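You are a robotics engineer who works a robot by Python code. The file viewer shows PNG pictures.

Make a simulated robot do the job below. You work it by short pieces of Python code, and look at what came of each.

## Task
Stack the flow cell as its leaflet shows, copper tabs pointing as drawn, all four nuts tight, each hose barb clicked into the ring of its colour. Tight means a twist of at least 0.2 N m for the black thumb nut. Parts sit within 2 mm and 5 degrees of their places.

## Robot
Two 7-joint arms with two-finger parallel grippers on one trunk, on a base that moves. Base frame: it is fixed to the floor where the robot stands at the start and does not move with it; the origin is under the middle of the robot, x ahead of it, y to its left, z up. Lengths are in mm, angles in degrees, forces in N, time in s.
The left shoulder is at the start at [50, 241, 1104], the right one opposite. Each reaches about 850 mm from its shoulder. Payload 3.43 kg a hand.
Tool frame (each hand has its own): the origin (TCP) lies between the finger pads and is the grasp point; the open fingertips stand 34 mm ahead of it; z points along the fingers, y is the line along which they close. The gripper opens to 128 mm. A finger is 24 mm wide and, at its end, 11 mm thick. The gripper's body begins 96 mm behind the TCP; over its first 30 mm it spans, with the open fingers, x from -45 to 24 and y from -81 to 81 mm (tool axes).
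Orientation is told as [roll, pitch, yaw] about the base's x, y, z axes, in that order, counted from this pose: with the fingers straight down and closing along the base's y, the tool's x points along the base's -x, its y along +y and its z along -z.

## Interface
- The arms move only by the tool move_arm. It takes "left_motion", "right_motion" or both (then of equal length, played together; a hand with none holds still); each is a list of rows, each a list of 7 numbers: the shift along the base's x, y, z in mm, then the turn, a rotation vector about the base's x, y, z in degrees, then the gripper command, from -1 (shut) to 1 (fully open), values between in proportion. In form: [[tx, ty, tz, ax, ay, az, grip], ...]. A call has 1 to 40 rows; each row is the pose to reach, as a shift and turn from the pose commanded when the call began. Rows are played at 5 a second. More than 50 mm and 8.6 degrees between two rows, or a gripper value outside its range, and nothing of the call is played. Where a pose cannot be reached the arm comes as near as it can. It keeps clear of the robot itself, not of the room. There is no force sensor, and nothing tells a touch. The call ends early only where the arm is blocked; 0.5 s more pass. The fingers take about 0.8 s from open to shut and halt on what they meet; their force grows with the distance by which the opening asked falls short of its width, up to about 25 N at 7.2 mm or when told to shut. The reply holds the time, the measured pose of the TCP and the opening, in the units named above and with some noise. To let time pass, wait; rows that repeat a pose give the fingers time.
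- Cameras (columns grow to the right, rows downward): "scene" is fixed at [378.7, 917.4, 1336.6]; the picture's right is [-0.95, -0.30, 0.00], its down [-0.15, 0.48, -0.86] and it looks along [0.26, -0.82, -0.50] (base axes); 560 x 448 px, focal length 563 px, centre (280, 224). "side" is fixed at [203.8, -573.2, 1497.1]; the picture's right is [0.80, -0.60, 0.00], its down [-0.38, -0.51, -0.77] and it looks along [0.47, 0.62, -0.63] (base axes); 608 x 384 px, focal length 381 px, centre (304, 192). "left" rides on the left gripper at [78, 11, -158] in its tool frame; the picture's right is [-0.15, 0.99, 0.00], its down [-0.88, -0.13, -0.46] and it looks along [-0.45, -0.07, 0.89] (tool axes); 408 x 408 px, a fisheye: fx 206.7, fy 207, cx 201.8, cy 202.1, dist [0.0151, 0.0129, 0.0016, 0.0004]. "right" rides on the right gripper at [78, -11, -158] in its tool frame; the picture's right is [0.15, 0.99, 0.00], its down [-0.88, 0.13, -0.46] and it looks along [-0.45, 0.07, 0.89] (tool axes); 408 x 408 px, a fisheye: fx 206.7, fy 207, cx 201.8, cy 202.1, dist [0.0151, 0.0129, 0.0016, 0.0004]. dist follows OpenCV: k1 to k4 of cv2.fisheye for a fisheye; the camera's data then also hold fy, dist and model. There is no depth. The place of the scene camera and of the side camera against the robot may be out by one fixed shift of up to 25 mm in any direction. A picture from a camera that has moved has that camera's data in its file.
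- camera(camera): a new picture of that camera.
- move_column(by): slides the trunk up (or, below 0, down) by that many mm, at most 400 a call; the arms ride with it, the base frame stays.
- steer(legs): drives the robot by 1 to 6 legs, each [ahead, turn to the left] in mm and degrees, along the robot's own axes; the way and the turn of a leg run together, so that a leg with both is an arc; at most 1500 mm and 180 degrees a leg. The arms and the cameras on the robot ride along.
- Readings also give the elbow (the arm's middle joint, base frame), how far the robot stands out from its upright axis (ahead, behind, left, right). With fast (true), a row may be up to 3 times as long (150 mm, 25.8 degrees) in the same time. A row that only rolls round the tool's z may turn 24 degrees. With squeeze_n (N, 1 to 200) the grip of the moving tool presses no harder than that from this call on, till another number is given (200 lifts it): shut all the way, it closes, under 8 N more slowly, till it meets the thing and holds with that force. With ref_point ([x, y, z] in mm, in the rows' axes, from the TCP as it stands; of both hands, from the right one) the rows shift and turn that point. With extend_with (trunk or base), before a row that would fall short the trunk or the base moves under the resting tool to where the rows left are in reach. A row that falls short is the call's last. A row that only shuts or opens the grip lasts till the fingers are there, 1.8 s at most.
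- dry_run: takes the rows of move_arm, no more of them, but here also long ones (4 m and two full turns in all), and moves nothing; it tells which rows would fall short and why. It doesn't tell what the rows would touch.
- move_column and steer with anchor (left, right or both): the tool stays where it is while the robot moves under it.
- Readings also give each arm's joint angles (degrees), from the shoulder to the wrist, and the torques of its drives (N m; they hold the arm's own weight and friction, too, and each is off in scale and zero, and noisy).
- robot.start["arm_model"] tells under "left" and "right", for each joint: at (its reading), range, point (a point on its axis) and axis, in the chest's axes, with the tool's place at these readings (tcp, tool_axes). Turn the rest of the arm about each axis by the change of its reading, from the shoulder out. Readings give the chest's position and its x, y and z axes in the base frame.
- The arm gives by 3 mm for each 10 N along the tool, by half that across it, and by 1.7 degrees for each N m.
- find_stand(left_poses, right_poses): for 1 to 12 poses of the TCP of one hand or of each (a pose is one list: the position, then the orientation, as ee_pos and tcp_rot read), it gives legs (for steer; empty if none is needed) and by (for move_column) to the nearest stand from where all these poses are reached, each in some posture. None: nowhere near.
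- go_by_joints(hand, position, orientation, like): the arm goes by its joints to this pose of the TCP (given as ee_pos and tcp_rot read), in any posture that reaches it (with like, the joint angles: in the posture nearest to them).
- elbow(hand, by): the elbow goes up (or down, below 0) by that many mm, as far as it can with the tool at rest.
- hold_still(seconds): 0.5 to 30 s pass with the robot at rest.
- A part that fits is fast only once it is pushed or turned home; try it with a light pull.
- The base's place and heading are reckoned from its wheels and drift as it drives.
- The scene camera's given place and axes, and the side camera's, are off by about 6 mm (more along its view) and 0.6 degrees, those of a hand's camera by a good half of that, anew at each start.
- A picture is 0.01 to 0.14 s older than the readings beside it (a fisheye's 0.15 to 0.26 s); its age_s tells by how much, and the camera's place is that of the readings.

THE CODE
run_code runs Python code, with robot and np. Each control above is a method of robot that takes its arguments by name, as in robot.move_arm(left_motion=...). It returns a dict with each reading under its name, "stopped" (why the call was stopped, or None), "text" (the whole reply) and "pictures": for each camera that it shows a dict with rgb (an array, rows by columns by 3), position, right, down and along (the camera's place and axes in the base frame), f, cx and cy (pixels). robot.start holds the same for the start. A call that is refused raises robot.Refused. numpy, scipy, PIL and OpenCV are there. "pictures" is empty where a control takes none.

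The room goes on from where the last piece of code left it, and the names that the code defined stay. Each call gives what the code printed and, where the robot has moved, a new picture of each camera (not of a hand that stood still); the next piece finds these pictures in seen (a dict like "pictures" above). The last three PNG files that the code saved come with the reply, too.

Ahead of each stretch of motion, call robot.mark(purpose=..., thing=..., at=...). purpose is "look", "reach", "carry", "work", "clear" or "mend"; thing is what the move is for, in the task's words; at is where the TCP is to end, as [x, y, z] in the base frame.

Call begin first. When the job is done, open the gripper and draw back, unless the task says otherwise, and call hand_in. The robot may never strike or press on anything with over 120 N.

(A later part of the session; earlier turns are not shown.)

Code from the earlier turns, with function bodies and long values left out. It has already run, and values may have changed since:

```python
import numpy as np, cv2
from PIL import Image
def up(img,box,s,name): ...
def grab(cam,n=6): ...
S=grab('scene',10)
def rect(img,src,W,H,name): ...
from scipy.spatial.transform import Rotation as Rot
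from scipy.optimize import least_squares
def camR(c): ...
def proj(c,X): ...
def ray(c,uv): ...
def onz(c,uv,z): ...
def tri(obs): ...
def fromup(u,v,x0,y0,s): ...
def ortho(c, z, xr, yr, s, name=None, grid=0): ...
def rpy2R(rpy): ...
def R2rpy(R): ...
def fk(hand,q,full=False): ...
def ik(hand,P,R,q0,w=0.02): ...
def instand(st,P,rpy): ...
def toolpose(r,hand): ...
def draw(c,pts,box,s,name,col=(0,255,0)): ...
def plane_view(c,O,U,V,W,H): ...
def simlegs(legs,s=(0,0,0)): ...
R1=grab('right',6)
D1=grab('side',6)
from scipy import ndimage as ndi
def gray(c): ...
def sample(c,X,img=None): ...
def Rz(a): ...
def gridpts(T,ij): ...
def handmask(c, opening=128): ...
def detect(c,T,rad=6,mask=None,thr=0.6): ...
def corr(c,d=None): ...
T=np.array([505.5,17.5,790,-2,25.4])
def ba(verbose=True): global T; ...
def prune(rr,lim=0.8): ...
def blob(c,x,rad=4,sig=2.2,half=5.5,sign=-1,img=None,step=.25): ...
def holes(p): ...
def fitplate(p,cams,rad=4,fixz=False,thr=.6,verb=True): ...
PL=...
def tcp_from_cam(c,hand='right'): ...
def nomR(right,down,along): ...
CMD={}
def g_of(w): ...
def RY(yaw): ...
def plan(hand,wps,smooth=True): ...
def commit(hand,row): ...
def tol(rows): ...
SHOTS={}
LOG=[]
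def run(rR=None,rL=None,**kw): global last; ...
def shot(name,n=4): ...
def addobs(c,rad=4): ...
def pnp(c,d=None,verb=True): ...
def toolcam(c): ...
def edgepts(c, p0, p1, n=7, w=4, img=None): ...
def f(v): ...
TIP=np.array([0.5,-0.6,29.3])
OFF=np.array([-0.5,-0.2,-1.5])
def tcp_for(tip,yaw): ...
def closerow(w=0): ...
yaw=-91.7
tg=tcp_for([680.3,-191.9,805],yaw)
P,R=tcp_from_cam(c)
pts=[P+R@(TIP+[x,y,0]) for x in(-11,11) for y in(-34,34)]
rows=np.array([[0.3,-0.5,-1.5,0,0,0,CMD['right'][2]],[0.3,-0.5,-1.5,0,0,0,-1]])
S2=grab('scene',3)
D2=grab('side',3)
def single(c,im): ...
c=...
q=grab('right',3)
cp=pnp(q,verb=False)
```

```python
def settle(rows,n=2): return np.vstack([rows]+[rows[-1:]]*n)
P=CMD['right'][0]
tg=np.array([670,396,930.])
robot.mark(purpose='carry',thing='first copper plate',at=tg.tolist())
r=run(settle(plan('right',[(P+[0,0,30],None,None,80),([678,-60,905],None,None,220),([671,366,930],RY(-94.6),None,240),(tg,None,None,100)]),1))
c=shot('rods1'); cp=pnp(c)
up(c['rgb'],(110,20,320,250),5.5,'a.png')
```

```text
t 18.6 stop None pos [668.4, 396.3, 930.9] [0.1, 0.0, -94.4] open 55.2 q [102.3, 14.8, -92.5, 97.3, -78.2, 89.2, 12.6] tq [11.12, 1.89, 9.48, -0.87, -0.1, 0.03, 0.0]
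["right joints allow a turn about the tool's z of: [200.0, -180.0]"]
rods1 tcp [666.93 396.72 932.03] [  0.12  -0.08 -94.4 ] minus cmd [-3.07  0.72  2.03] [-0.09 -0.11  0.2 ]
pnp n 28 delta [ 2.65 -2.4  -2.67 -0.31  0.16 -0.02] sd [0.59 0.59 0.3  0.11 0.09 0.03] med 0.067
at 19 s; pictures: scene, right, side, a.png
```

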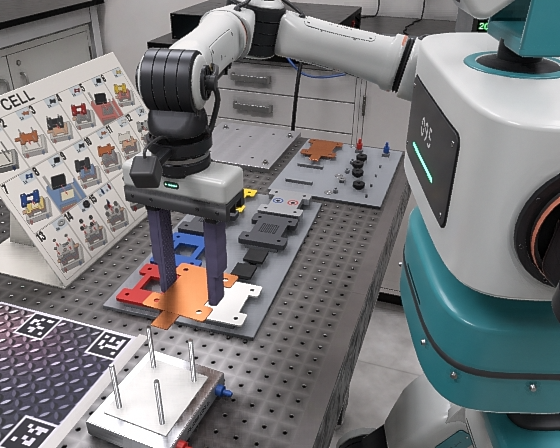

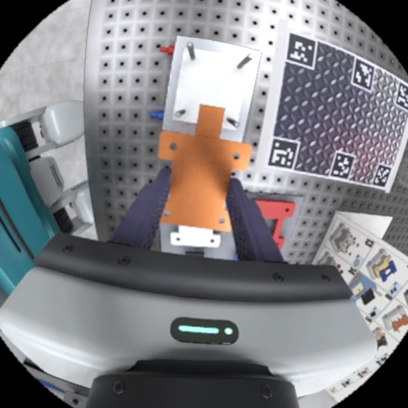

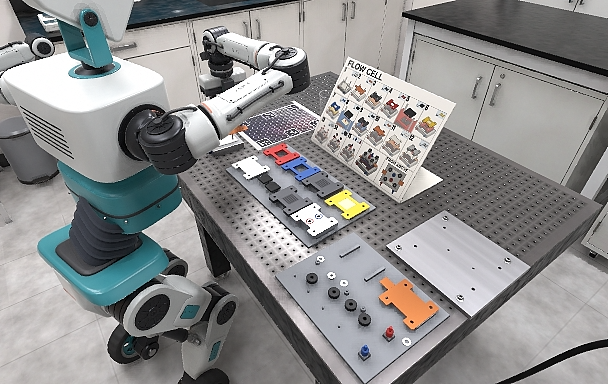

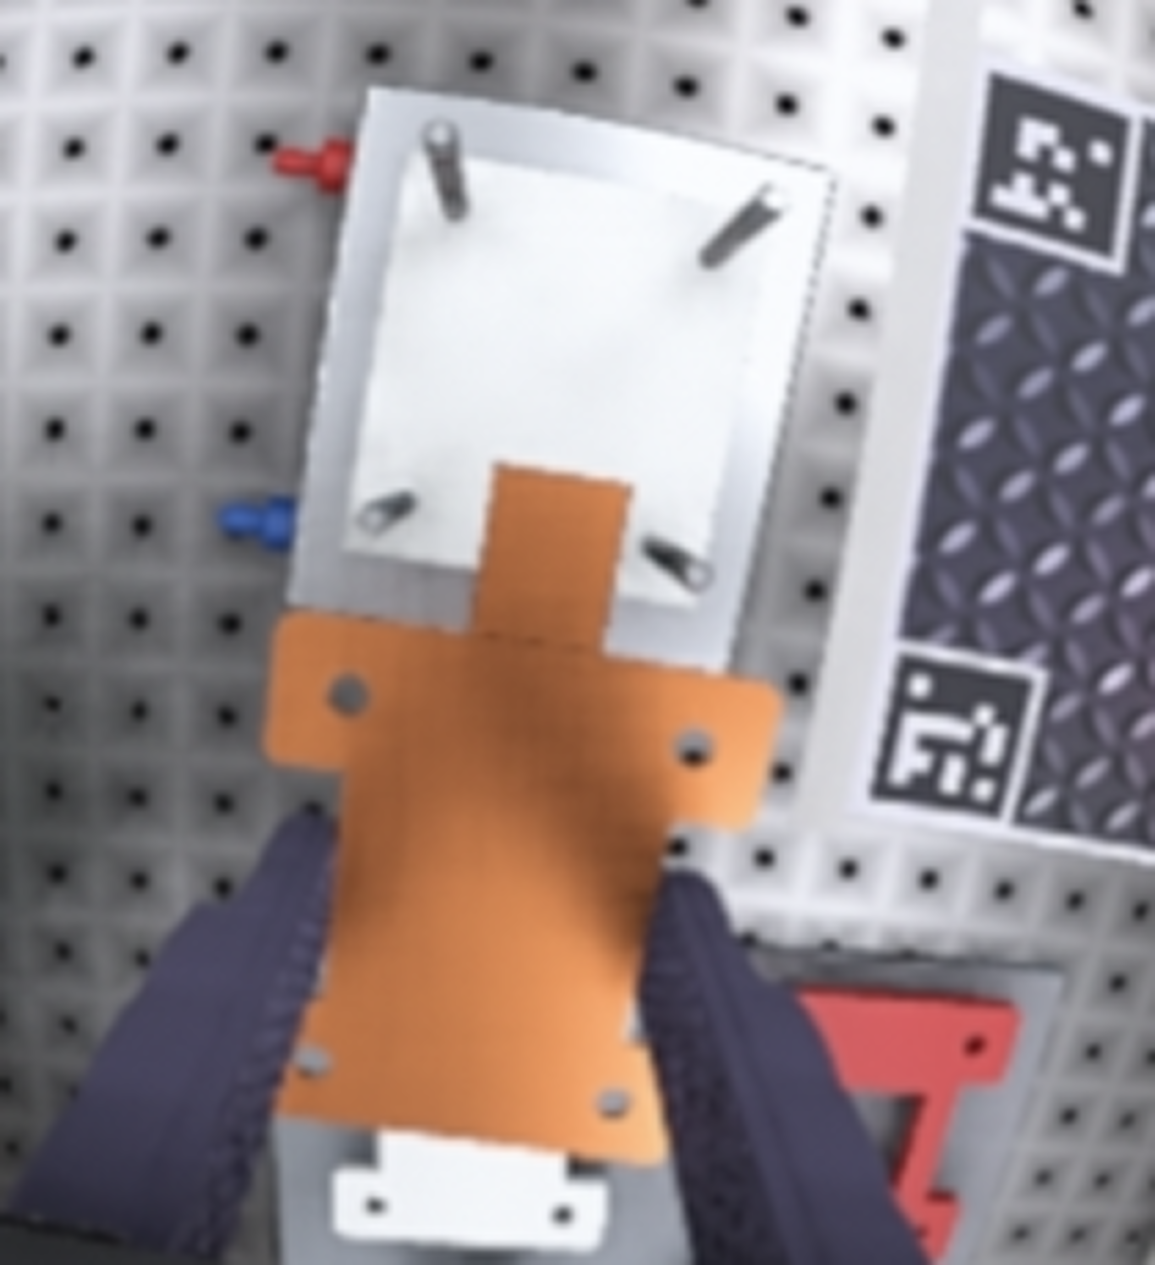

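```python
def mkpose(cc,v):
    q=dict(cc); q['position']=cc['position']+v[:3]; q['right'],q['down'],q['along']=(Rot.from_rotvec(v[3:],degrees=True).as_matrix()@camR(cc)).T; return q
def colmask(c):
    g=c['rgb'].astype(int); sat=g.max(2)-g.min(2)
    return ndi.binary_dilation(ndi.binary_fill_holes(sat>45),iterations=4)
def pnp(c,verb=True,rot_sd=0.12,ret=False):
    cc=corr(c); m=handmask(c)|colmask(c); v=np.zeros(6)
    for rad in (8,3):
        d=detect(mkpose(cc,v),T,rad=rad,mask=m,thr=.72); X=gridpts(T,d[:,:2])
        for it in range(2):
            f=lambda v:np.r_[(proj(mkpose(cc,v),X)-d[:,2:4]).ravel(),.15*v[3:]/rot_sd]
            s=least_squares(f,v,loss='soft_l1',f_scale=.15); v=s.x
            ok=np.hypot(*s.fun[:-3].reshape(-1,2).T)<0.6; d=d[ok]; X=X[ok]
    q=mkpose(cc,v); q['det']=d
    Rt=camR(q)@camR(TC).T; q['Rt']=Rt; q['tcp']=q['position']-Rt@TC['position']
    if verb: print('pnp n',len(d),'delta',v,'med',np.median(np.abs(s.fun)).round(3),'tcp',q['tcp'],R2rpy(Rt),'minus cmd',q['tcp']-c['cmd'][0] if 'cmd' in c else None)
    return q
TC=toolcam(SHOTS['rods1'])
CP={}
for nm in SHOTS: CP[nm]=pnp(SHOTS[nm])
CP['R1']=pnp(R1); SHOTS['R1']=R1
# intrinsics check
nms=list(CP)
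def fint(v):
    res=[]
    for i,nm in enumerate(nms):
        q=mkpose(CP[nm],v[5+6*i:11+6*i]); q['f']=206.7+v[0]; q['fy']=207+v[1]; q['cx']=201.8+v[2]; q['cy']=202.1+v[3]; q['dist']=q['dist']+[v[4],0,0,0]
        d=CP[nm]['det']; res.append((proj(q,gridpts(T,d[:,:2]))-d[:,2:4]).ravel())
    return np.concatenate(res)
s=least_squares(fint,np.zeros(5+6*len(nms)),loss='soft_l1',f_scale=.15)
print('intr',s.x[:5],'sd',np.sqrt(np.diag(np.linalg.inv(s.jac.T@s.jac)))[:5]*.15,np.median(np.abs(s.fun)),np.median(np.abs(fint(0*s.x))))
cp=CP['rods1']; d=cp['det']
o=cv2.resize(cp['rgb'][:270],None,fx=3.5,fy=3.5,interpolation=cv2.INTER_CUBIC)
for a,b in zip(proj(cp,gridpts(T,d[:,:2])),d[:,2:4]):
    p=(a+.5)*3.5-.5; q=p+(b-a)*60; cv2.line(o,tuple(p.astype(int)),tuple(q.astype(int)),(0,255,0),1); cv2.circle(o,tuple(p.astype(int)),2,(255,0,0),-1)
Image.fromarray(o).save('a.png')
up(cp['rgb'],(165,35,265,135),13,'b.png')
S3=grab('scene',6); S3['hand']='scene'; up(S3['rgb'],(95,315,205,435),11,'c.png')
```

```text
pnp n 38 delta [ 0.47  0.16  0.54 -0.03  0.1  -0.01] med 0.085 tcp [ 676.88 -194.01  898.51] [ -0.1    0.01 -91.7 ] minus cmd [-1.12 -0.01 -1.49]
pnp n 29 delta [-0.39 -0.86  1.14  0.02 -0.22  0.05] med 0.107 tcp [ 680.83 -191.43  836.64] [  0.12   0.01 -91.7 ] minus cmd [-0.55  0.79  0.84]
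pnp n 30 delta [-1.09 -1.53 -1.39 -0.   -0.18 -0.02] med 0.112 tcp [ 680.8  -192.67  832.95] [  0.17  -0.01 -91.68] minus cmd [-0.88  0.04 -1.35]
pnp n 70 delta [ 1.82 -2.75 -2.72 -0.26  0.06  0.06] med 0.085 tcp [668.67 393.26 929.65] [  0.08  -0.34 -94.34] minus cmd [-1.33 -2.74 -0.35]
pnp n 193 delta [-0.87 -0.27 -0.52  0.03 -0.11 -0.  ] med 0.064 tcp [ 578.62  291.43 1092.3 ] [ 0.12 -0.07 15.99] minus cmd None
intr [-1.79 -2.32  0.42 -0.35  0.  ] sd [2.37 2.87 0.34 0.21 0.01] 0.07512953632226527 0.07671544297563315
at 19 s; pictures: a.png, b.png, c.png
```

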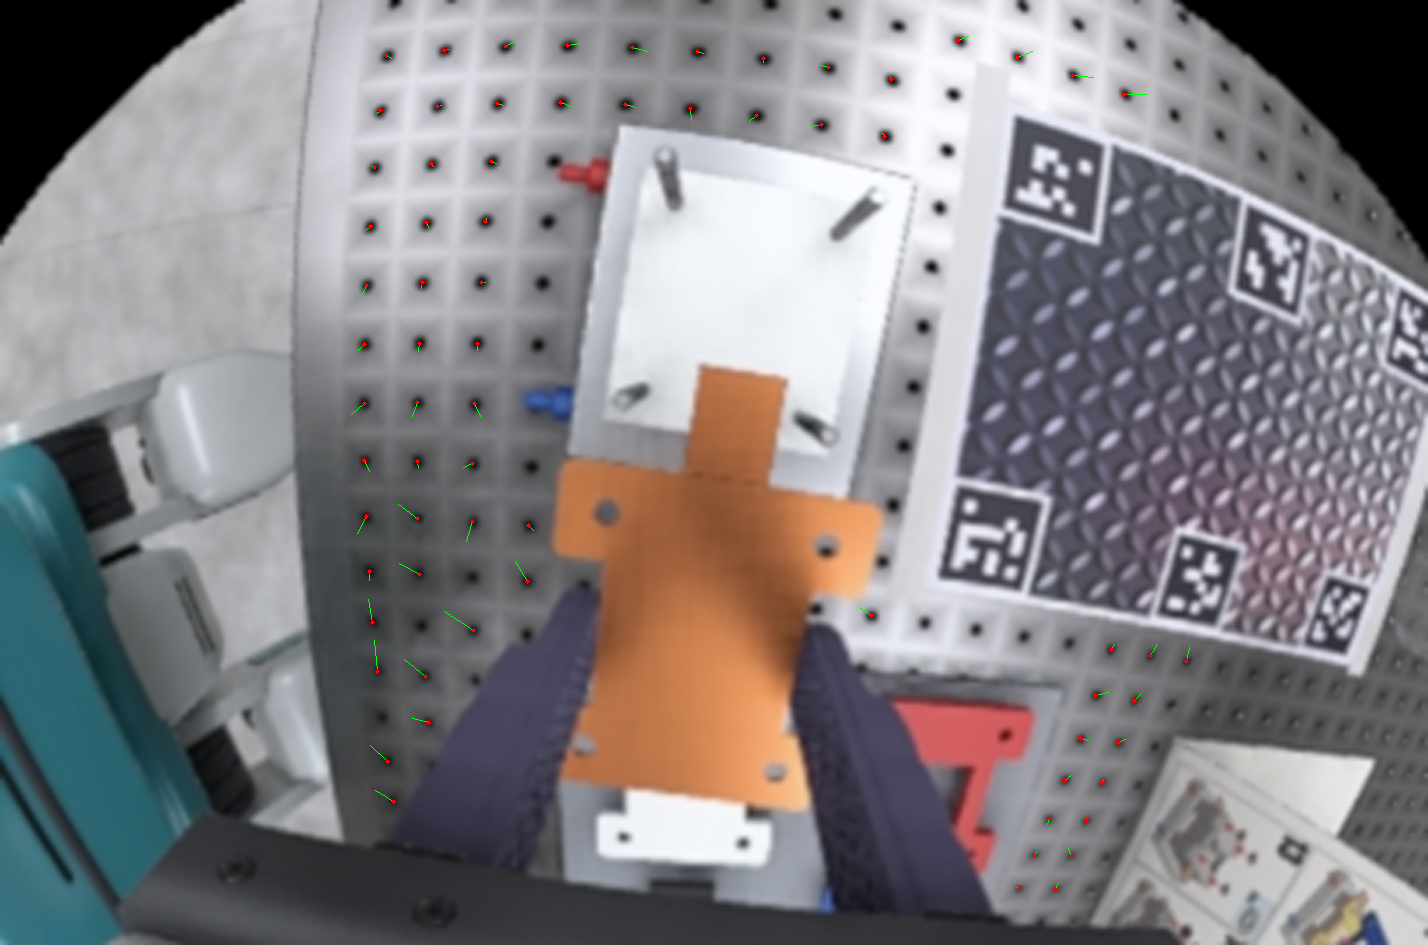

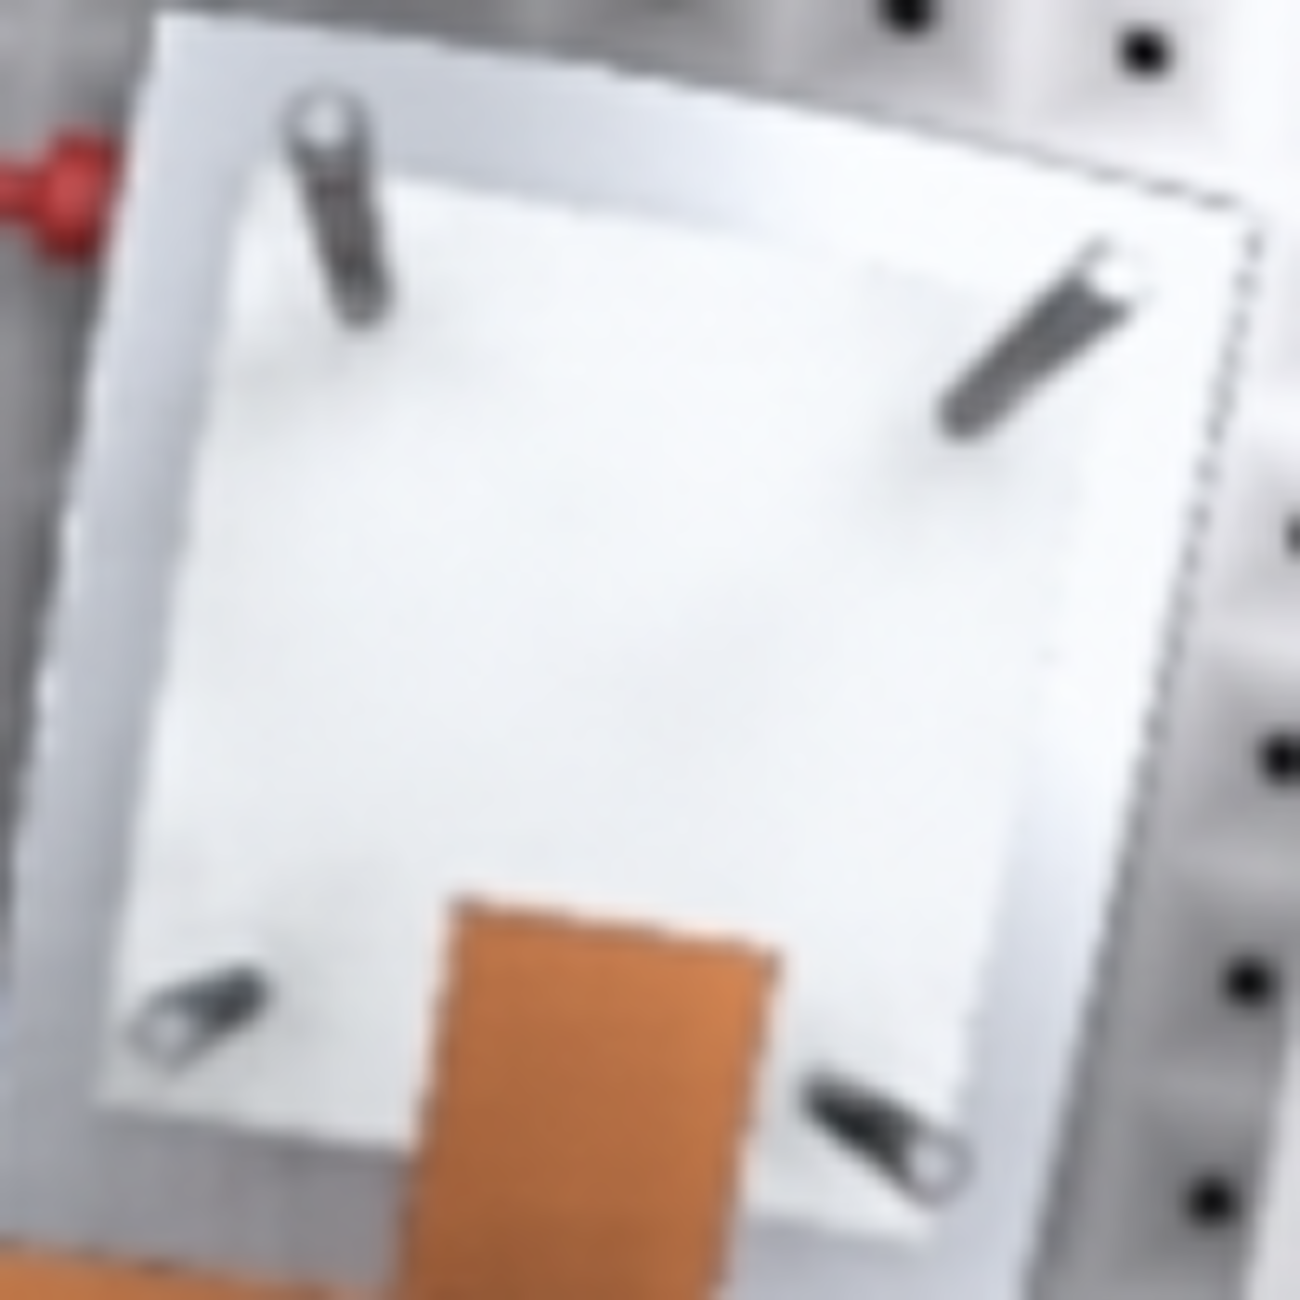

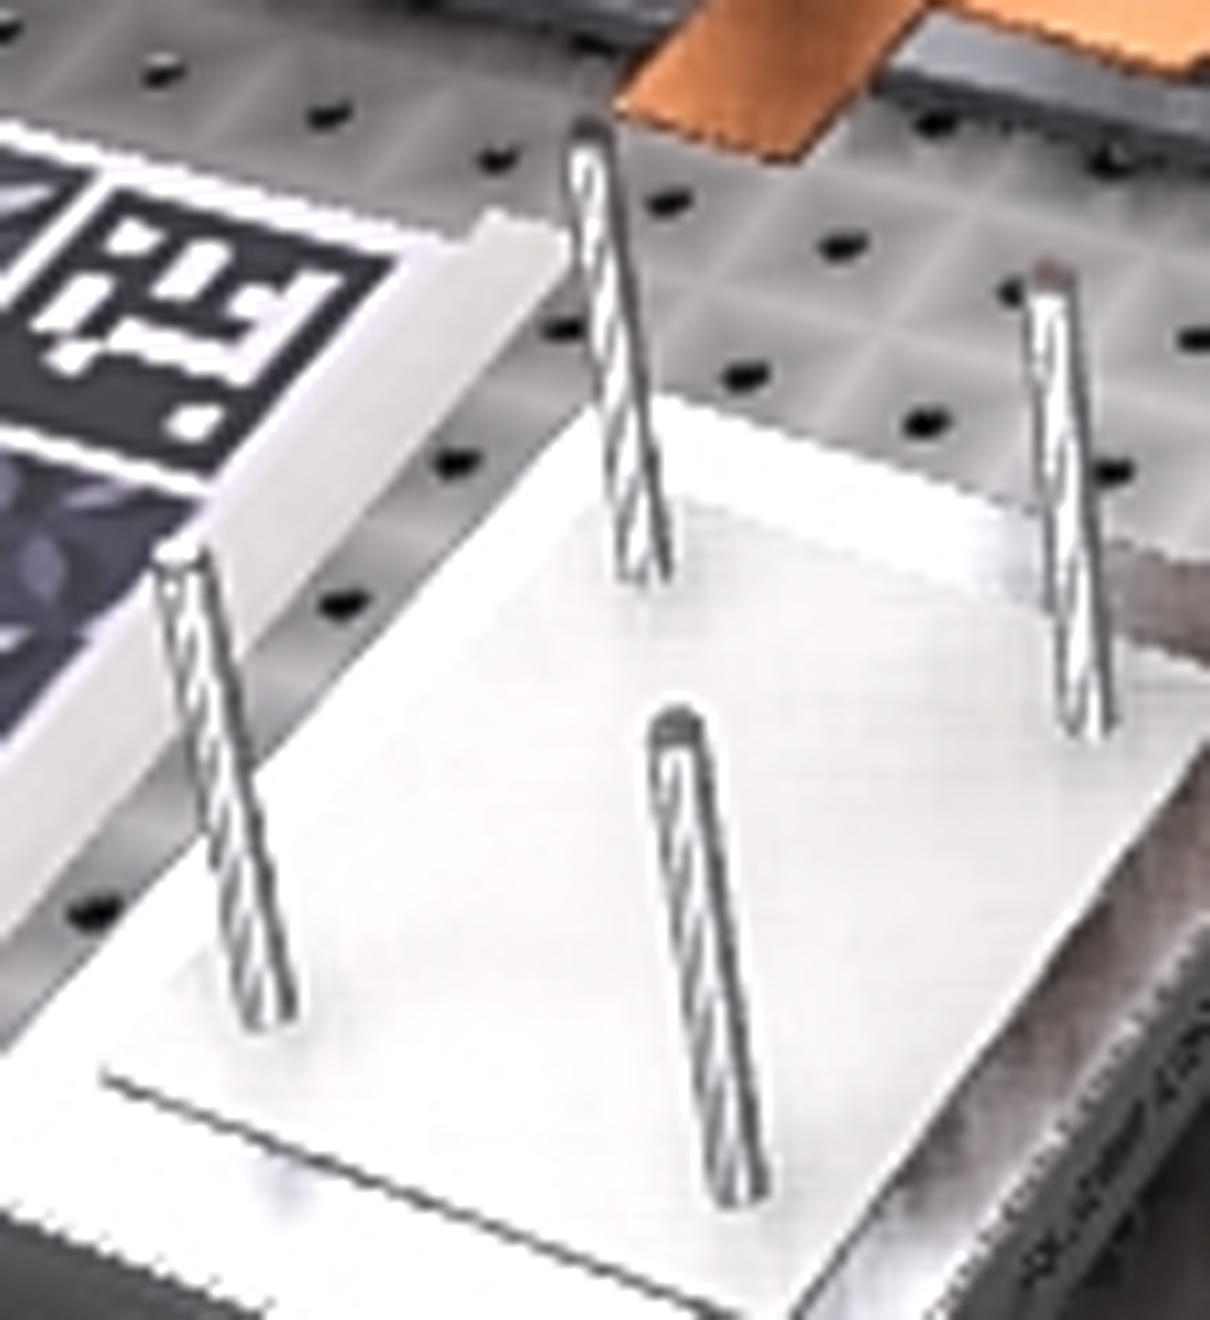

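```python
cp=CP['rods1']; Sc=corr(S3)
ht=[fromup(*p,165,35,13) for p in[(325,125),(1113,272),(935,1162),(166,1030)]]
hb=[fromup(*p,165,35,13) for p in[(363,300),(963,415),(828,1095),(245,993)]]
st=[fromup(*p,95,315,11) for p in[(677,727),(181,553),(590,131),(1050,273)]]
sb=[fromup(*p,95,315,11) for p in[(739,1187),(271,1015),(645,572),(1089,725)]]
for i in range(4): print(tri([(cp,ht[i]),(Sc,st[i])]),tri([(cp,hb[i]),(Sc,sb[i])]))
for lab,use in (('hand',(1,0)),('scene',(0,1)),('both',(1,1))):
    def f(v):
        t=holes([v[0],v[1],v[2],v[4]]); b=holes([v[0],v[1],v[3],v[4]])
        return np.r_[use[0]*(proj(cp,t)-ht).ravel(),use[0]*.6*(proj(cp,b)-hb).ravel(),use[1]*(proj(Sc,t)-st).ravel(),use[1]*.6*(proj(Sc,b)-sb).ravel()]
    s=least_squares(f,[676,490,885,817,-4.6]); print(lab,s.x,np.sqrt(np.mean(s.fun**2)))
# held plate in the tool frame (pseudo world: tool pose = identity at yaw -90)
def heldcam(c):
    q=dict(c); gray(c); q['g']=c['g']; Rt=RY(-90); q['position']=Rt@TC['position']; q['right'],q['down'],q['along']=(Rt@camR(TC)).T; return q
hc=heldcam(SHOTS['cu1_grip']); print('grip'); fitplate([0,0,-25,0],[hc])
a=SHOTS['cu1_grip']['rgb'].astype(float); b=SHOTS['rods1']['rgb'].astype(float)
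redness=lambda c: (np.mean(c['raw'],0)[...,0]-np.mean(c['raw'],0)[...,2]).astype(np.float32)
for nm in ('cu1_grip','rods1'):
    hc=heldcam(SHOTS[nm]); hc['g']=redness(SHOTS[nm]); fitplate([0,0,-25,0],[hc])
```

```text
(array([649.46, 527.96, 882.91]), [array([ 0.1, -0.1]), array([ 0.1, -0. ])]) (array([649.43, 528.27, 818.34]), [array([ 0.1, -0. ]), array([ 0.1, -0. ])])
(array([707.16, 522.9 , 883.66]), [array([ 0.3, -0.1]), array([0.3, 0. ])]) (array([707.2 , 522.72, 817.62]), [array([ 0.1, -0. ]), array([0.1, 0. ])])
(array([700.54, 452.95, 883.45]), [array([-0.2,  0.1]), array([-0.1,  0. ])]) (array([700.73, 453.18, 818.37]), [array([ 0.2, -0.1]), array([ 0.2, -0. ])])
(array([642.57, 458.43, 883.85]), [array([ 0.1, -0.1]), array([ 0.1, -0. ])]) (array([642.81, 458.62, 817.87]), [array([ 0.1, -0. ]), array([ 0.1, -0. ])])
hand [674.85 490.5  883.42 818.22  -5.3 ] 0.10178402167951502
scene [673.87 492.43 885.43 820.21  -5.45] 0.09105793700648016
both [674.95 490.58 883.47 818.    -5.37] 0.16992171869019818
grip
[ -0.37  -0.31 -25.21  -0.01] 4 rms 0.07
[ -0.37   0.3  -24.31  -0.2 ] 3 rms 0.15
[ -0.19  -0.08 -25.21   0.15] 4 rms 0.17
at 19 s; pictures: none, as the robot has not moved
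```

```python
CELL=np.array([674.9,490.55,883.5,-5.33]); ZB=818.0
OFFC=np.array([-1.3,-1.5,-0.4])
HELD=np.array([-0.3,-0.2,-25.2,0.05])
tg=np.r_[CELL[:2],CELL[2]+4+26.2]-Rz(CELL[3])@np.r_[HELD[:2],0]-OFFC; print(tg)
robot.mark(purpose='carry',thing='first copper plate',at=tg.tolist())
r=run(settle(plan('right',[(tg+[0,0,10],RY(-90+CELL[3]-HELD[3]),None,130),(tg,None,None,30)]),2))
c=shot('cu1_over'); cp=pnp(c); CP['cu1_over']=cp
def heldworld(cp,H):
    # plate holes in the table frame from the picture's pose
    Rw=cp['Rt']@RY(-90).T
    return holes(H)@Rw.T+cp['tcp']
def report(cp,H):
    h=heldworld(cp,H); e=h-holes(CELL); a=h-h.mean(0); b=holes(CELL)-holes(CELL).mean(0)
    dy=np.degrees(np.sum(b[:,0]*a[:,1]-b[:,1]*a[:,0])/np.sum(b[:,:2]**2))
    print('plate minus rods',e.mean(0),'yaw',round(dy,2),'z each',e[:,2]); return e.mean(0),dy
report(cp,HELD)
draw(cp,holes(CELL),(140,110,270,245),9,'a.png')
S2=grab('scene',3); S2['hand']='scene'; draw(corr(S2),np.vstack([holes(CELL)]),(80,290,235,430),8,'b.png')
```

```text
[676.52 492.22 914.1 ]
t 20.7 stop None pos [677.3, 492.6, 911.3] [-0.3, 0.2, -95.3] open 55.2 q [99.4, -3.0, -93.5, 73.8, -79.6, 88.6, 7.9] tq [12.21, 1.98, 9.02, -0.75, -0.01, 0.14, -0.01]
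["right joints allow a turn about the tool's z of: [170.0, -180.0]"]
cu1_over tcp [676.66 491.99 912.13] [ -0.24   0.09 -95.36] minus cmd [ 0.14 -0.23 -1.97] [0.11 0.23 0.02]
pnp n 109 delta [ 0.23  1.2   0.27 -0.24  0.1   0.08] med 0.091 tcp [676.72 492.53 912.72] [ -0.32  -0.16 -95.28] minus cmd [ 0.2   0.31 -1.38]
plate minus rods [1.36 1.75 4.02] yaw 0.1 z each [4.09 3.77 3.95 4.28]
at 21 s; pictures: scene, right, side, a.png, b.png
```

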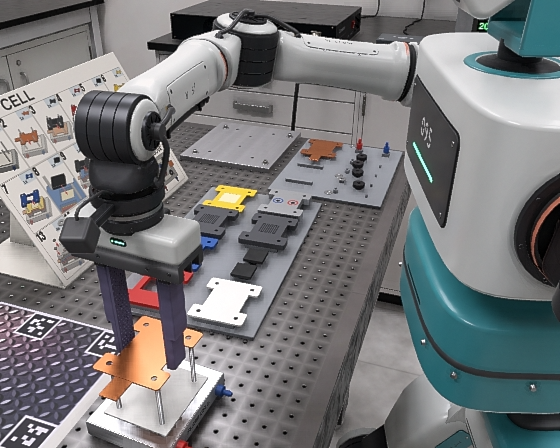

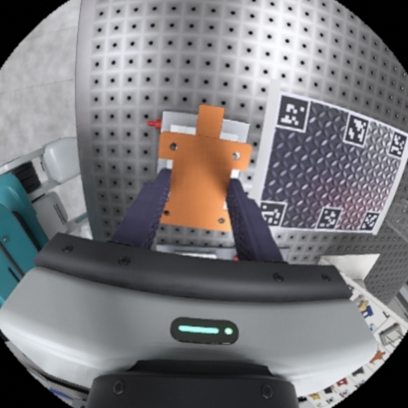

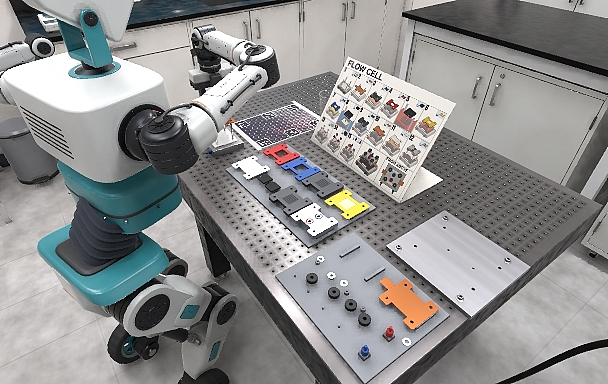

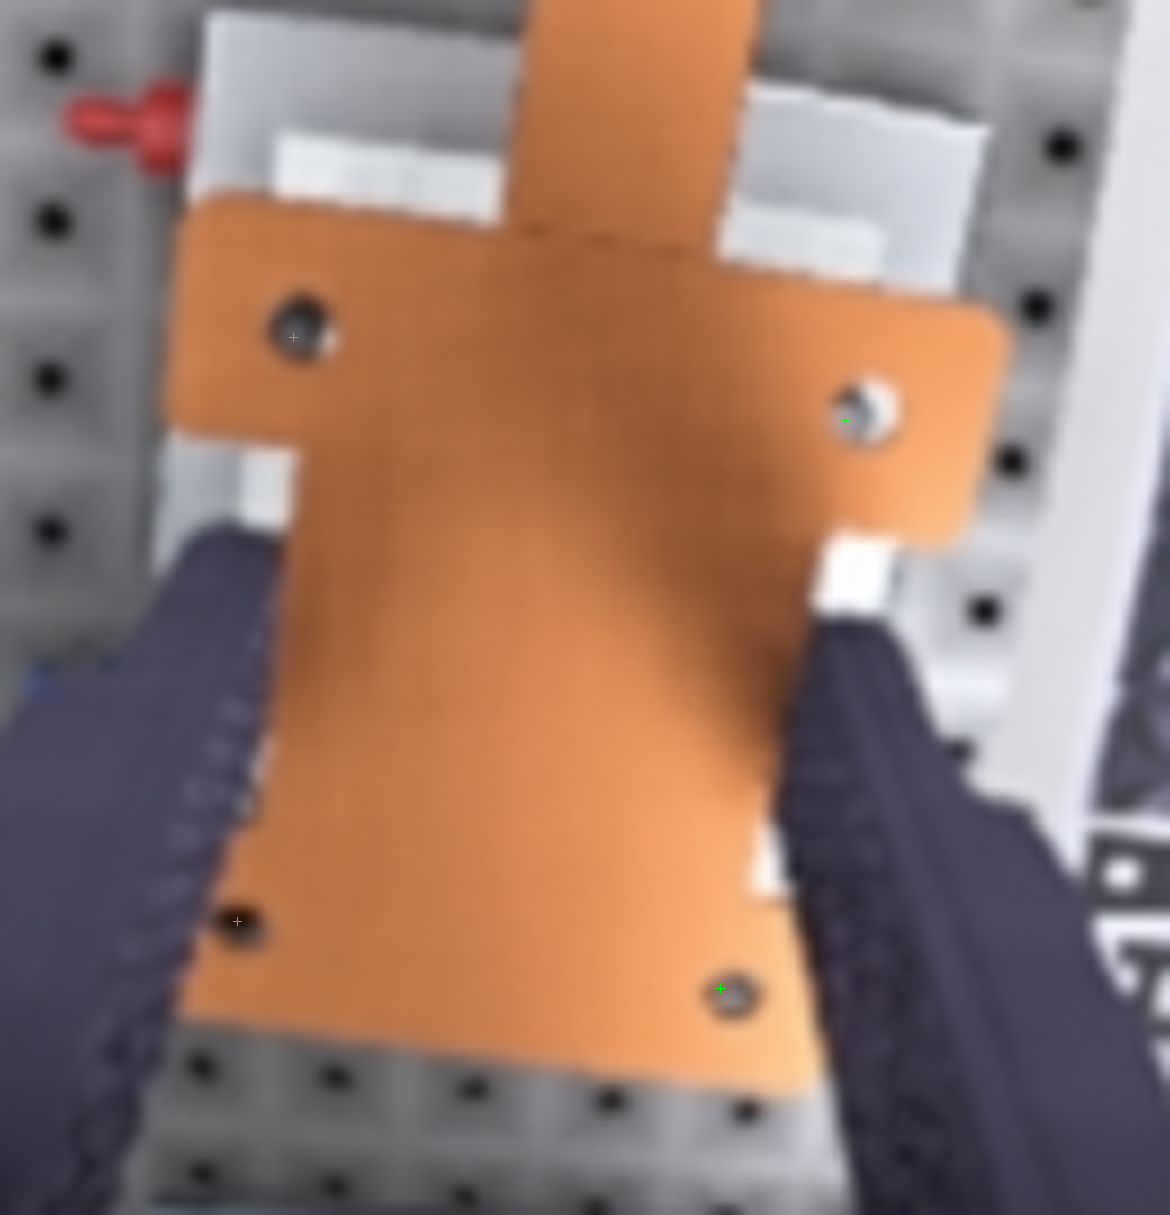

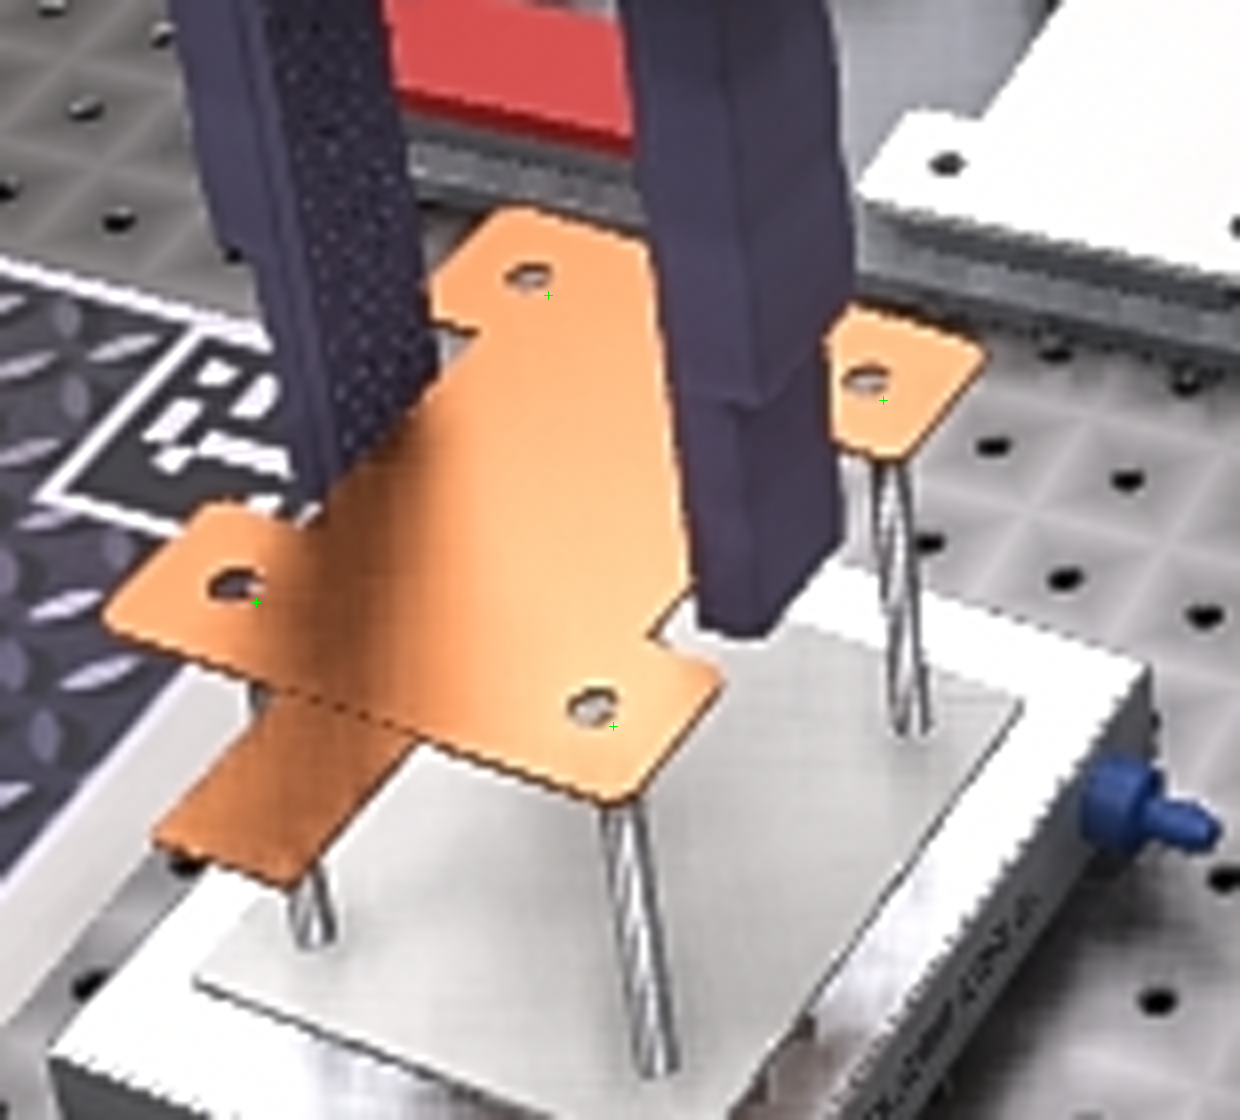

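```python
P=CMD['right'][0]; e,dy=report(cp,HELD)
p1=P-[e[0],e[1],0.5]
r=run(settle(plan('right',[(p1,None,None,10,2),(p1-[0,0,8],None,None,15)],smooth=False),1))
c=shot('cu1_on'); cp=pnp(c); report(cp,HELD)
draw(cp,holes(CELL),(140,110,270,245),9,'a.png')
S2=grab('scene',3); S2['hand']='scene'; draw(corr(S2),np.vstack([holes(CELL)]),(80,290,235,430),8,'b.png')
```

```text
plate minus rods [1.36 1.75 4.02] yaw 0.1 z each [4.09 3.77 3.95 4.28]
t 22.1 stop None pos [676.4, 490.7, 905.0] [-0.3, 0.2, -95.3] open 55.2 q [98.7, -2.6, -94.1, 74.9, -80.2, 87.8, 8.5] tq [12.35, 1.06, 9.3, -0.89, 0.0, 0.19, -0.04]
["right joints allow a turn about the tool's z of: [170.0, -180.0]"]
cu1_on tcp [674.49 491.38 905.03] [ -0.39   0.22 -95.35] minus cmd [-0.67  0.92 -0.57] [0.25 0.37 0.03]
pnp n 105 delta [ 0.23  0.6  -0.27 -0.4  -0.01  0.07] med 0.084 tcp [674.83 490.88 905.29] [ -0.34  -0.18 -95.29] minus cmd [-0.33  0.42 -0.31]
plate minus rods [-0.54  0.1  -3.41] yaw 0.09 z each [-3.34 -3.69 -3.47 -3.13]
at 22 s; pictures: scene, right, side, a.png, b.png
```

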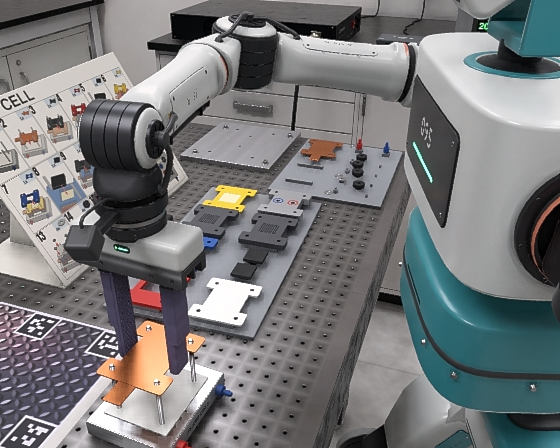

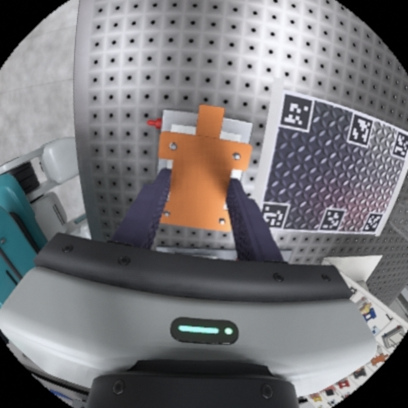

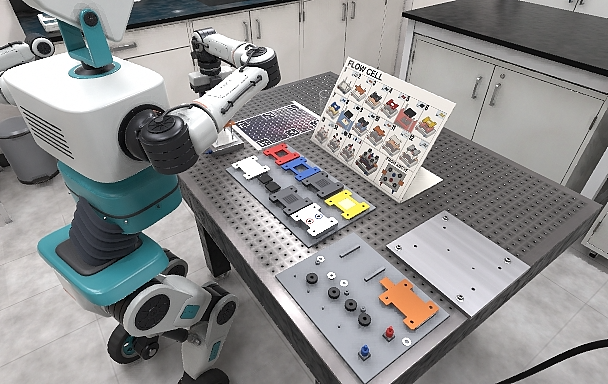

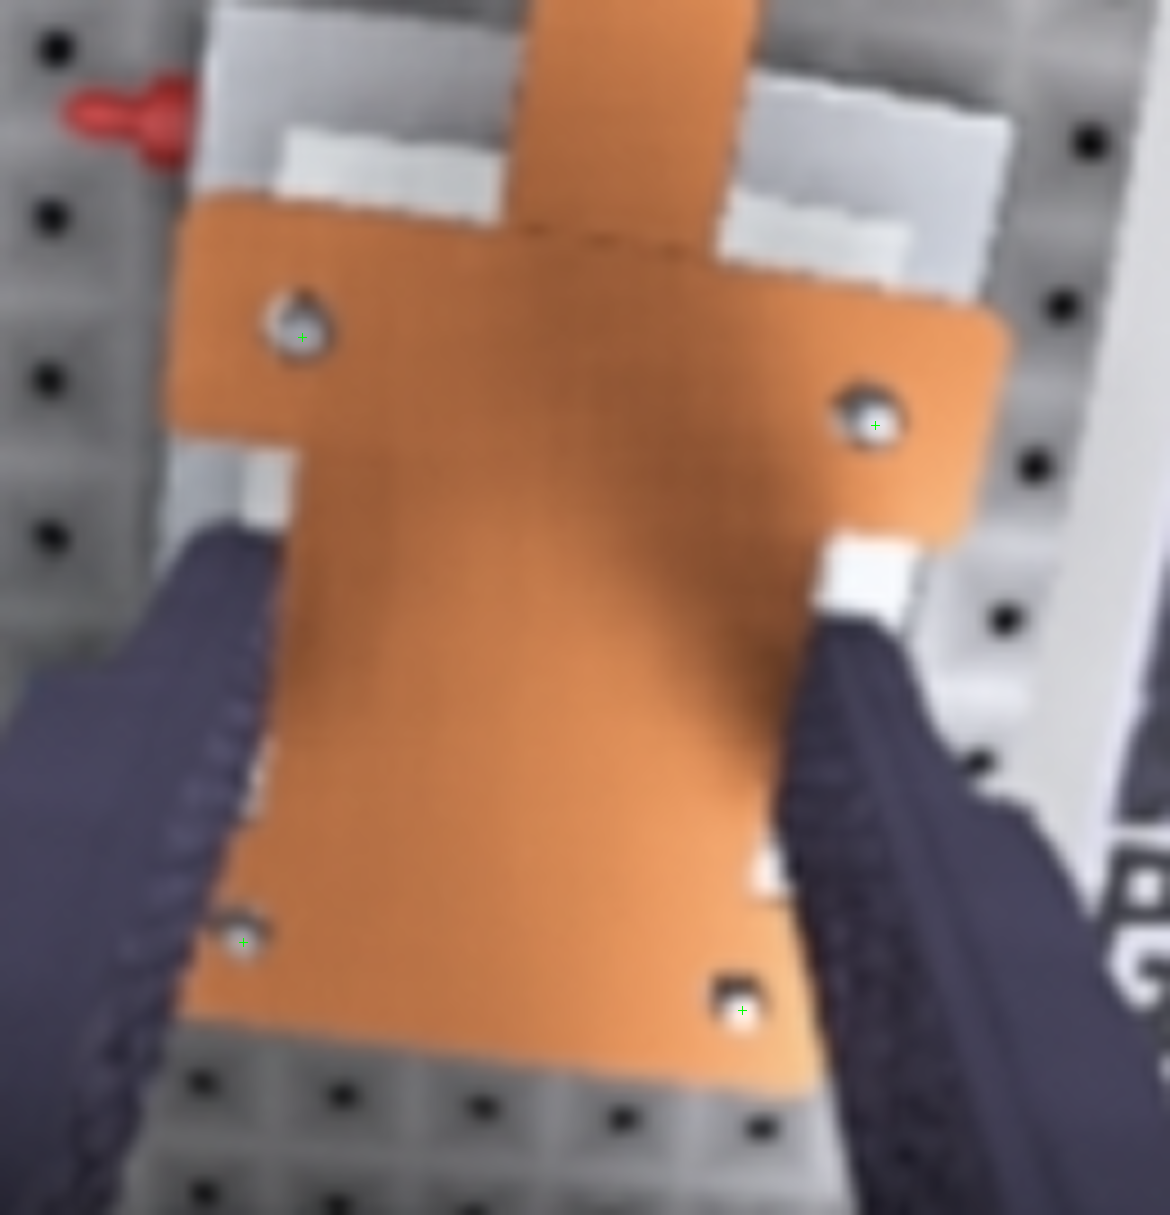

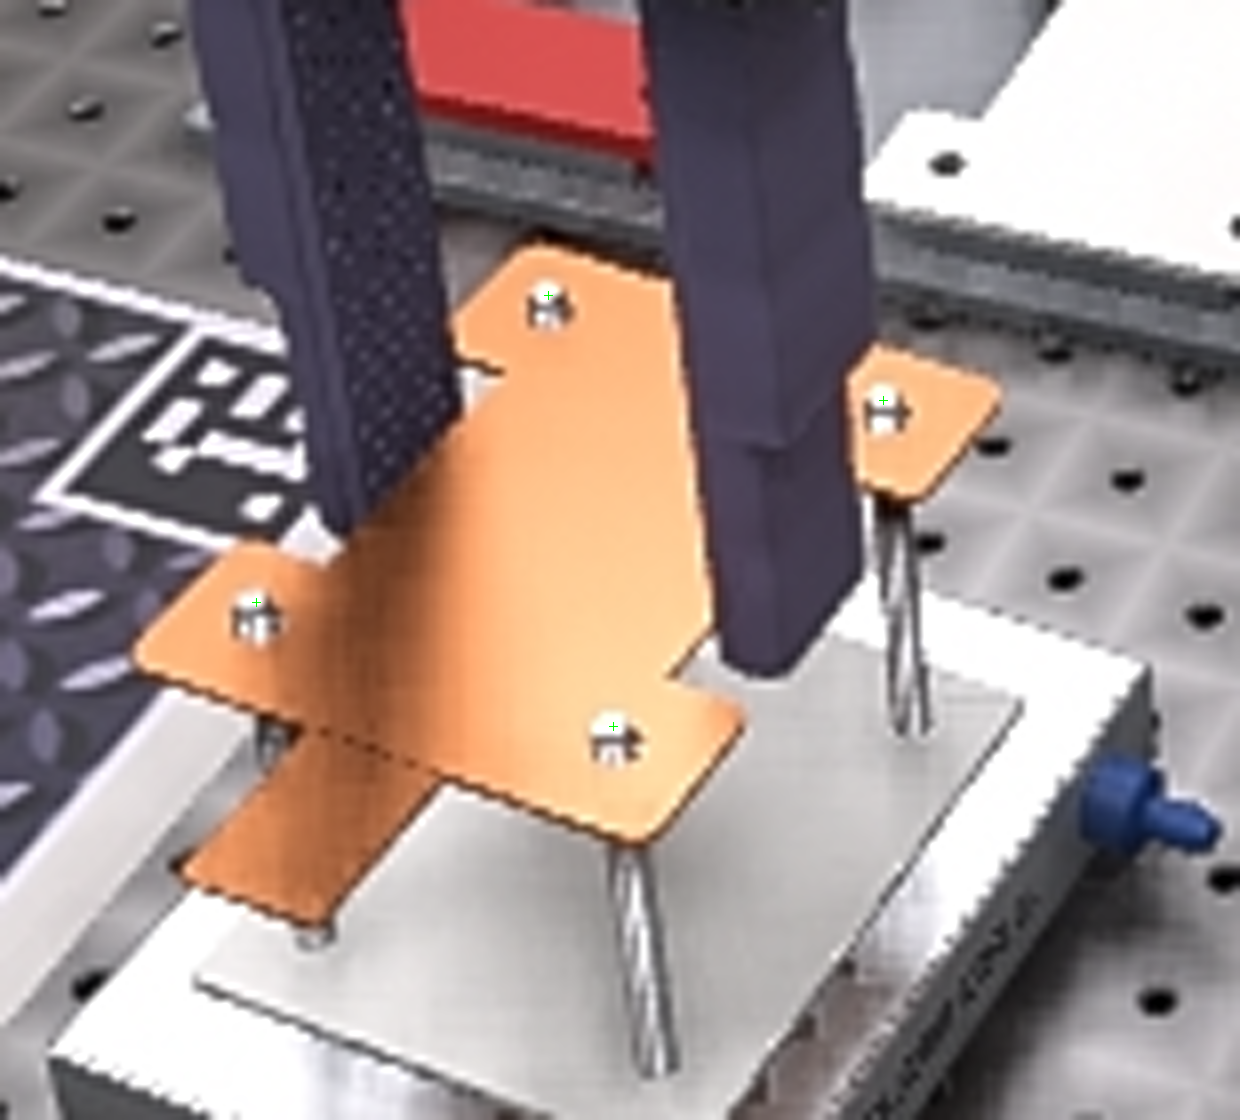

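```python
Sc=corr(S2)
def totool(cp,X): return (np.atleast_2d(X)-cp['tcp'])@cp['Rt']
# scene camera residual at the rod tips
print('scene resid px',proj(Sc,holes(CELL))-np.array(st))
Sfix=dict(Sc); dd=(proj(Sc,holes(CELL))-np.array(st)).mean(0); Sfix['cx']=Sc['cx']-dd[0]; Sfix['cy']=Sc['cy']-dd[1]
es=edgepts(S2,fromup(733,672,80,290,8),fromup(765,679,80,290,8),n=4,w=2.5)
eh=edgepts(c,fromup(225,524,140,110,9),fromup(265,530,140,110,9),n=4,w=2.5)
for z in (28,30,32,34):
    zz=cp['tcp'][2]-z
    print(z,totool(cp,onz(Sfix,es,zz)).mean(0),totool(cp,onz(cp,eh,zz)).mean(0))
up(S2['rgb'],(158,350,198,385),30,'a.png')
```

```text
scene resid px [[ 0.15 -0.28]
 [ 0.53  0.05]
 [-0.16  0.  ]
 [-0.    0.14]]
28 [ 14.47 -36.6   28.18] [ 12.33 -33.27  28.16]
30 [ 12.83 -35.36  30.17] [ 11.65 -33.52  30.17]
32 [ 11.19 -34.12  32.17] [ 10.98 -33.78  32.17]
34 [  9.55 -32.88  34.17] [ 10.3  -34.04  34.17]
at 22 s; pictures: a.png
```

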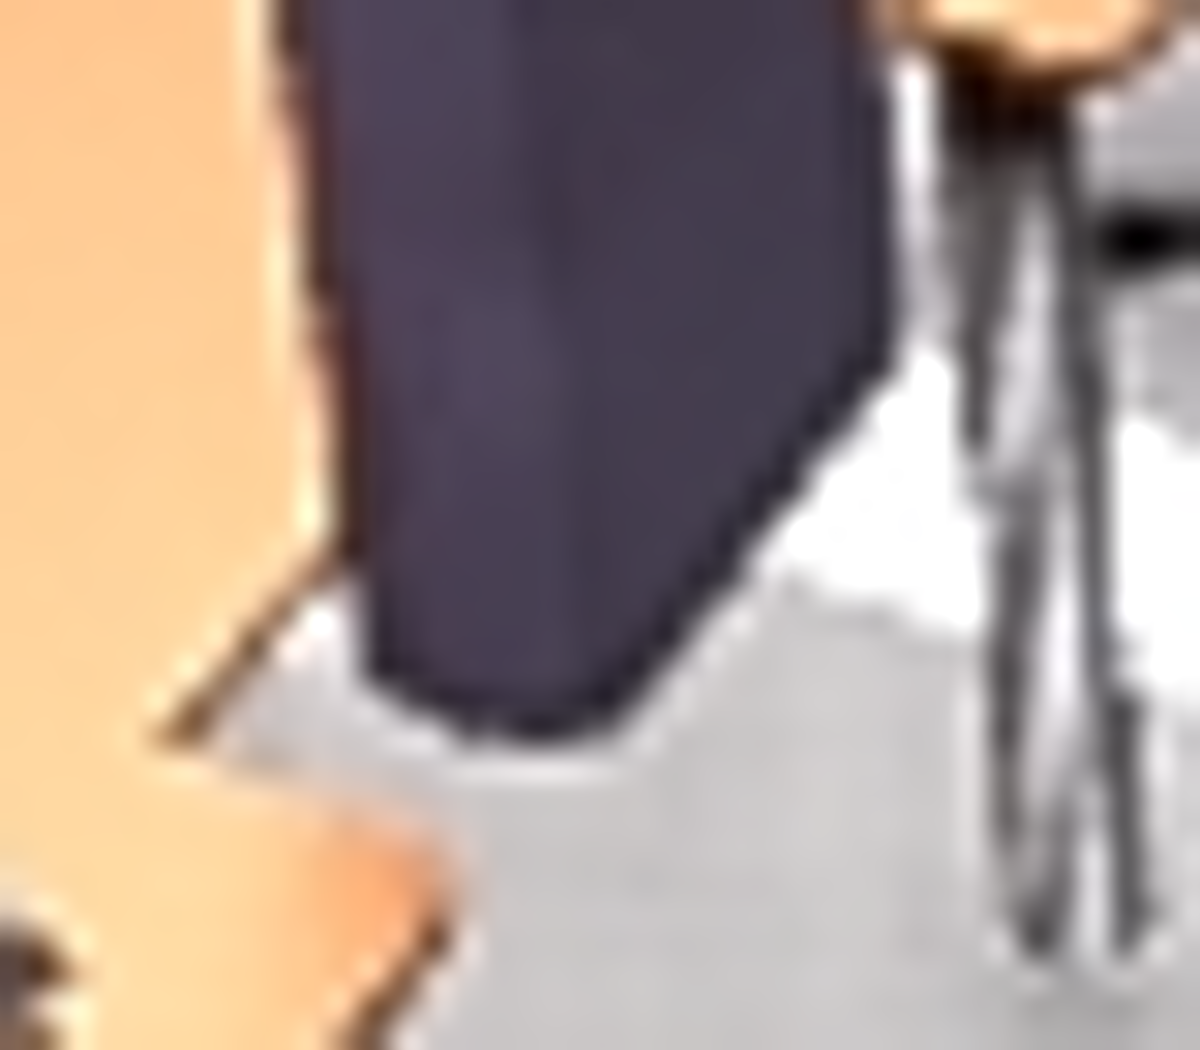

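```python
TIP=np.array([0.0,-0.4,32.4]); OFFC=np.array([-0.2,0.25,-1.3]); OFF=np.array([-0.8,0,-1.3])
P=CMD['right'][0]
tg=np.array([P[0]+0.3,P[1],ZB+32.4+0.6+1.3])
robot.mark(purpose='carry',thing='first copper plate',at=tg.tolist())
rows=plan('right',[(tg+[0,0,6],None,None,60),(tg,None,None,25)])
r=run(settle(rows,1))
c=shot('cu1_down'); cp=pnp(c); report(cp,HELD)
robot.mark(purpose='clear',thing='first copper plate',at=tg.tolist())
r=run(np.array([[0,0,0,0,0,0,g_of(66)]]))
def sceneview(name='b.png',pts=[],box=(80,300,235,440),s=8):
    global S2
    S2=grab('scene',3); S2['hand']='scene'; draw(corr(S2),pts,box,s,name)
sceneview()
c=shot('cu1_rel'); draw(c,[],(140,110,270,245),8,'a.png')
```

```text
t 24.1 stop None pos [674.9, 490.8, 851.7] [-0.2, 0.2, -95.3] open 55.2 q [93.8, -2.9, -97.8, 75.2, -84.0, 83.1, 8.9] tq [11.77, 0.21, 8.96, -0.51, -0.04, 0.08, -0.05]
["right joints allow a turn about the tool's z of: [160.0, -180.0]"]
cu1_down tcp [675.27 490.6  850.73] [ -0.22   0.09 -95.33] minus cmd [-0.19  0.14 -1.57] [0.11 0.21 0.05]
pnp n 75 delta [-0.15  1.74  0.37 -0.33  0.14  0.07] med 0.087 tcp [674.8  491.43 851.53] [ -0.33  -0.25 -95.26] minus cmd [-0.66  0.97 -0.77]
plate minus rods [ -0.57   0.62 -57.16] yaw 0.12 z each [-57.14 -57.48 -57.18 -56.85]
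t 25.0 stop None pos [674.8, 491.1, 851.7] [-0.1, -0.3, -95.3] open 65.3 q [93.9, -3.4, -97.9, 74.6, -83.9, 83.5, 8.9] tq [11.61, 1.41, 8.5, -0.31, -0.02, 0.13, -0.03]
["right joints allow a turn about the tool's z of: [160.0, -180.0]"]
cu1_rel tcp [674.21 492.4  852.03] [ -0.09  -0.33 -95.33] minus cmd [-1.25  1.93 -0.27] [-0.32  0.12  0.05]
at 25 s; pictures: scene, right, side, b.png, a.png
```

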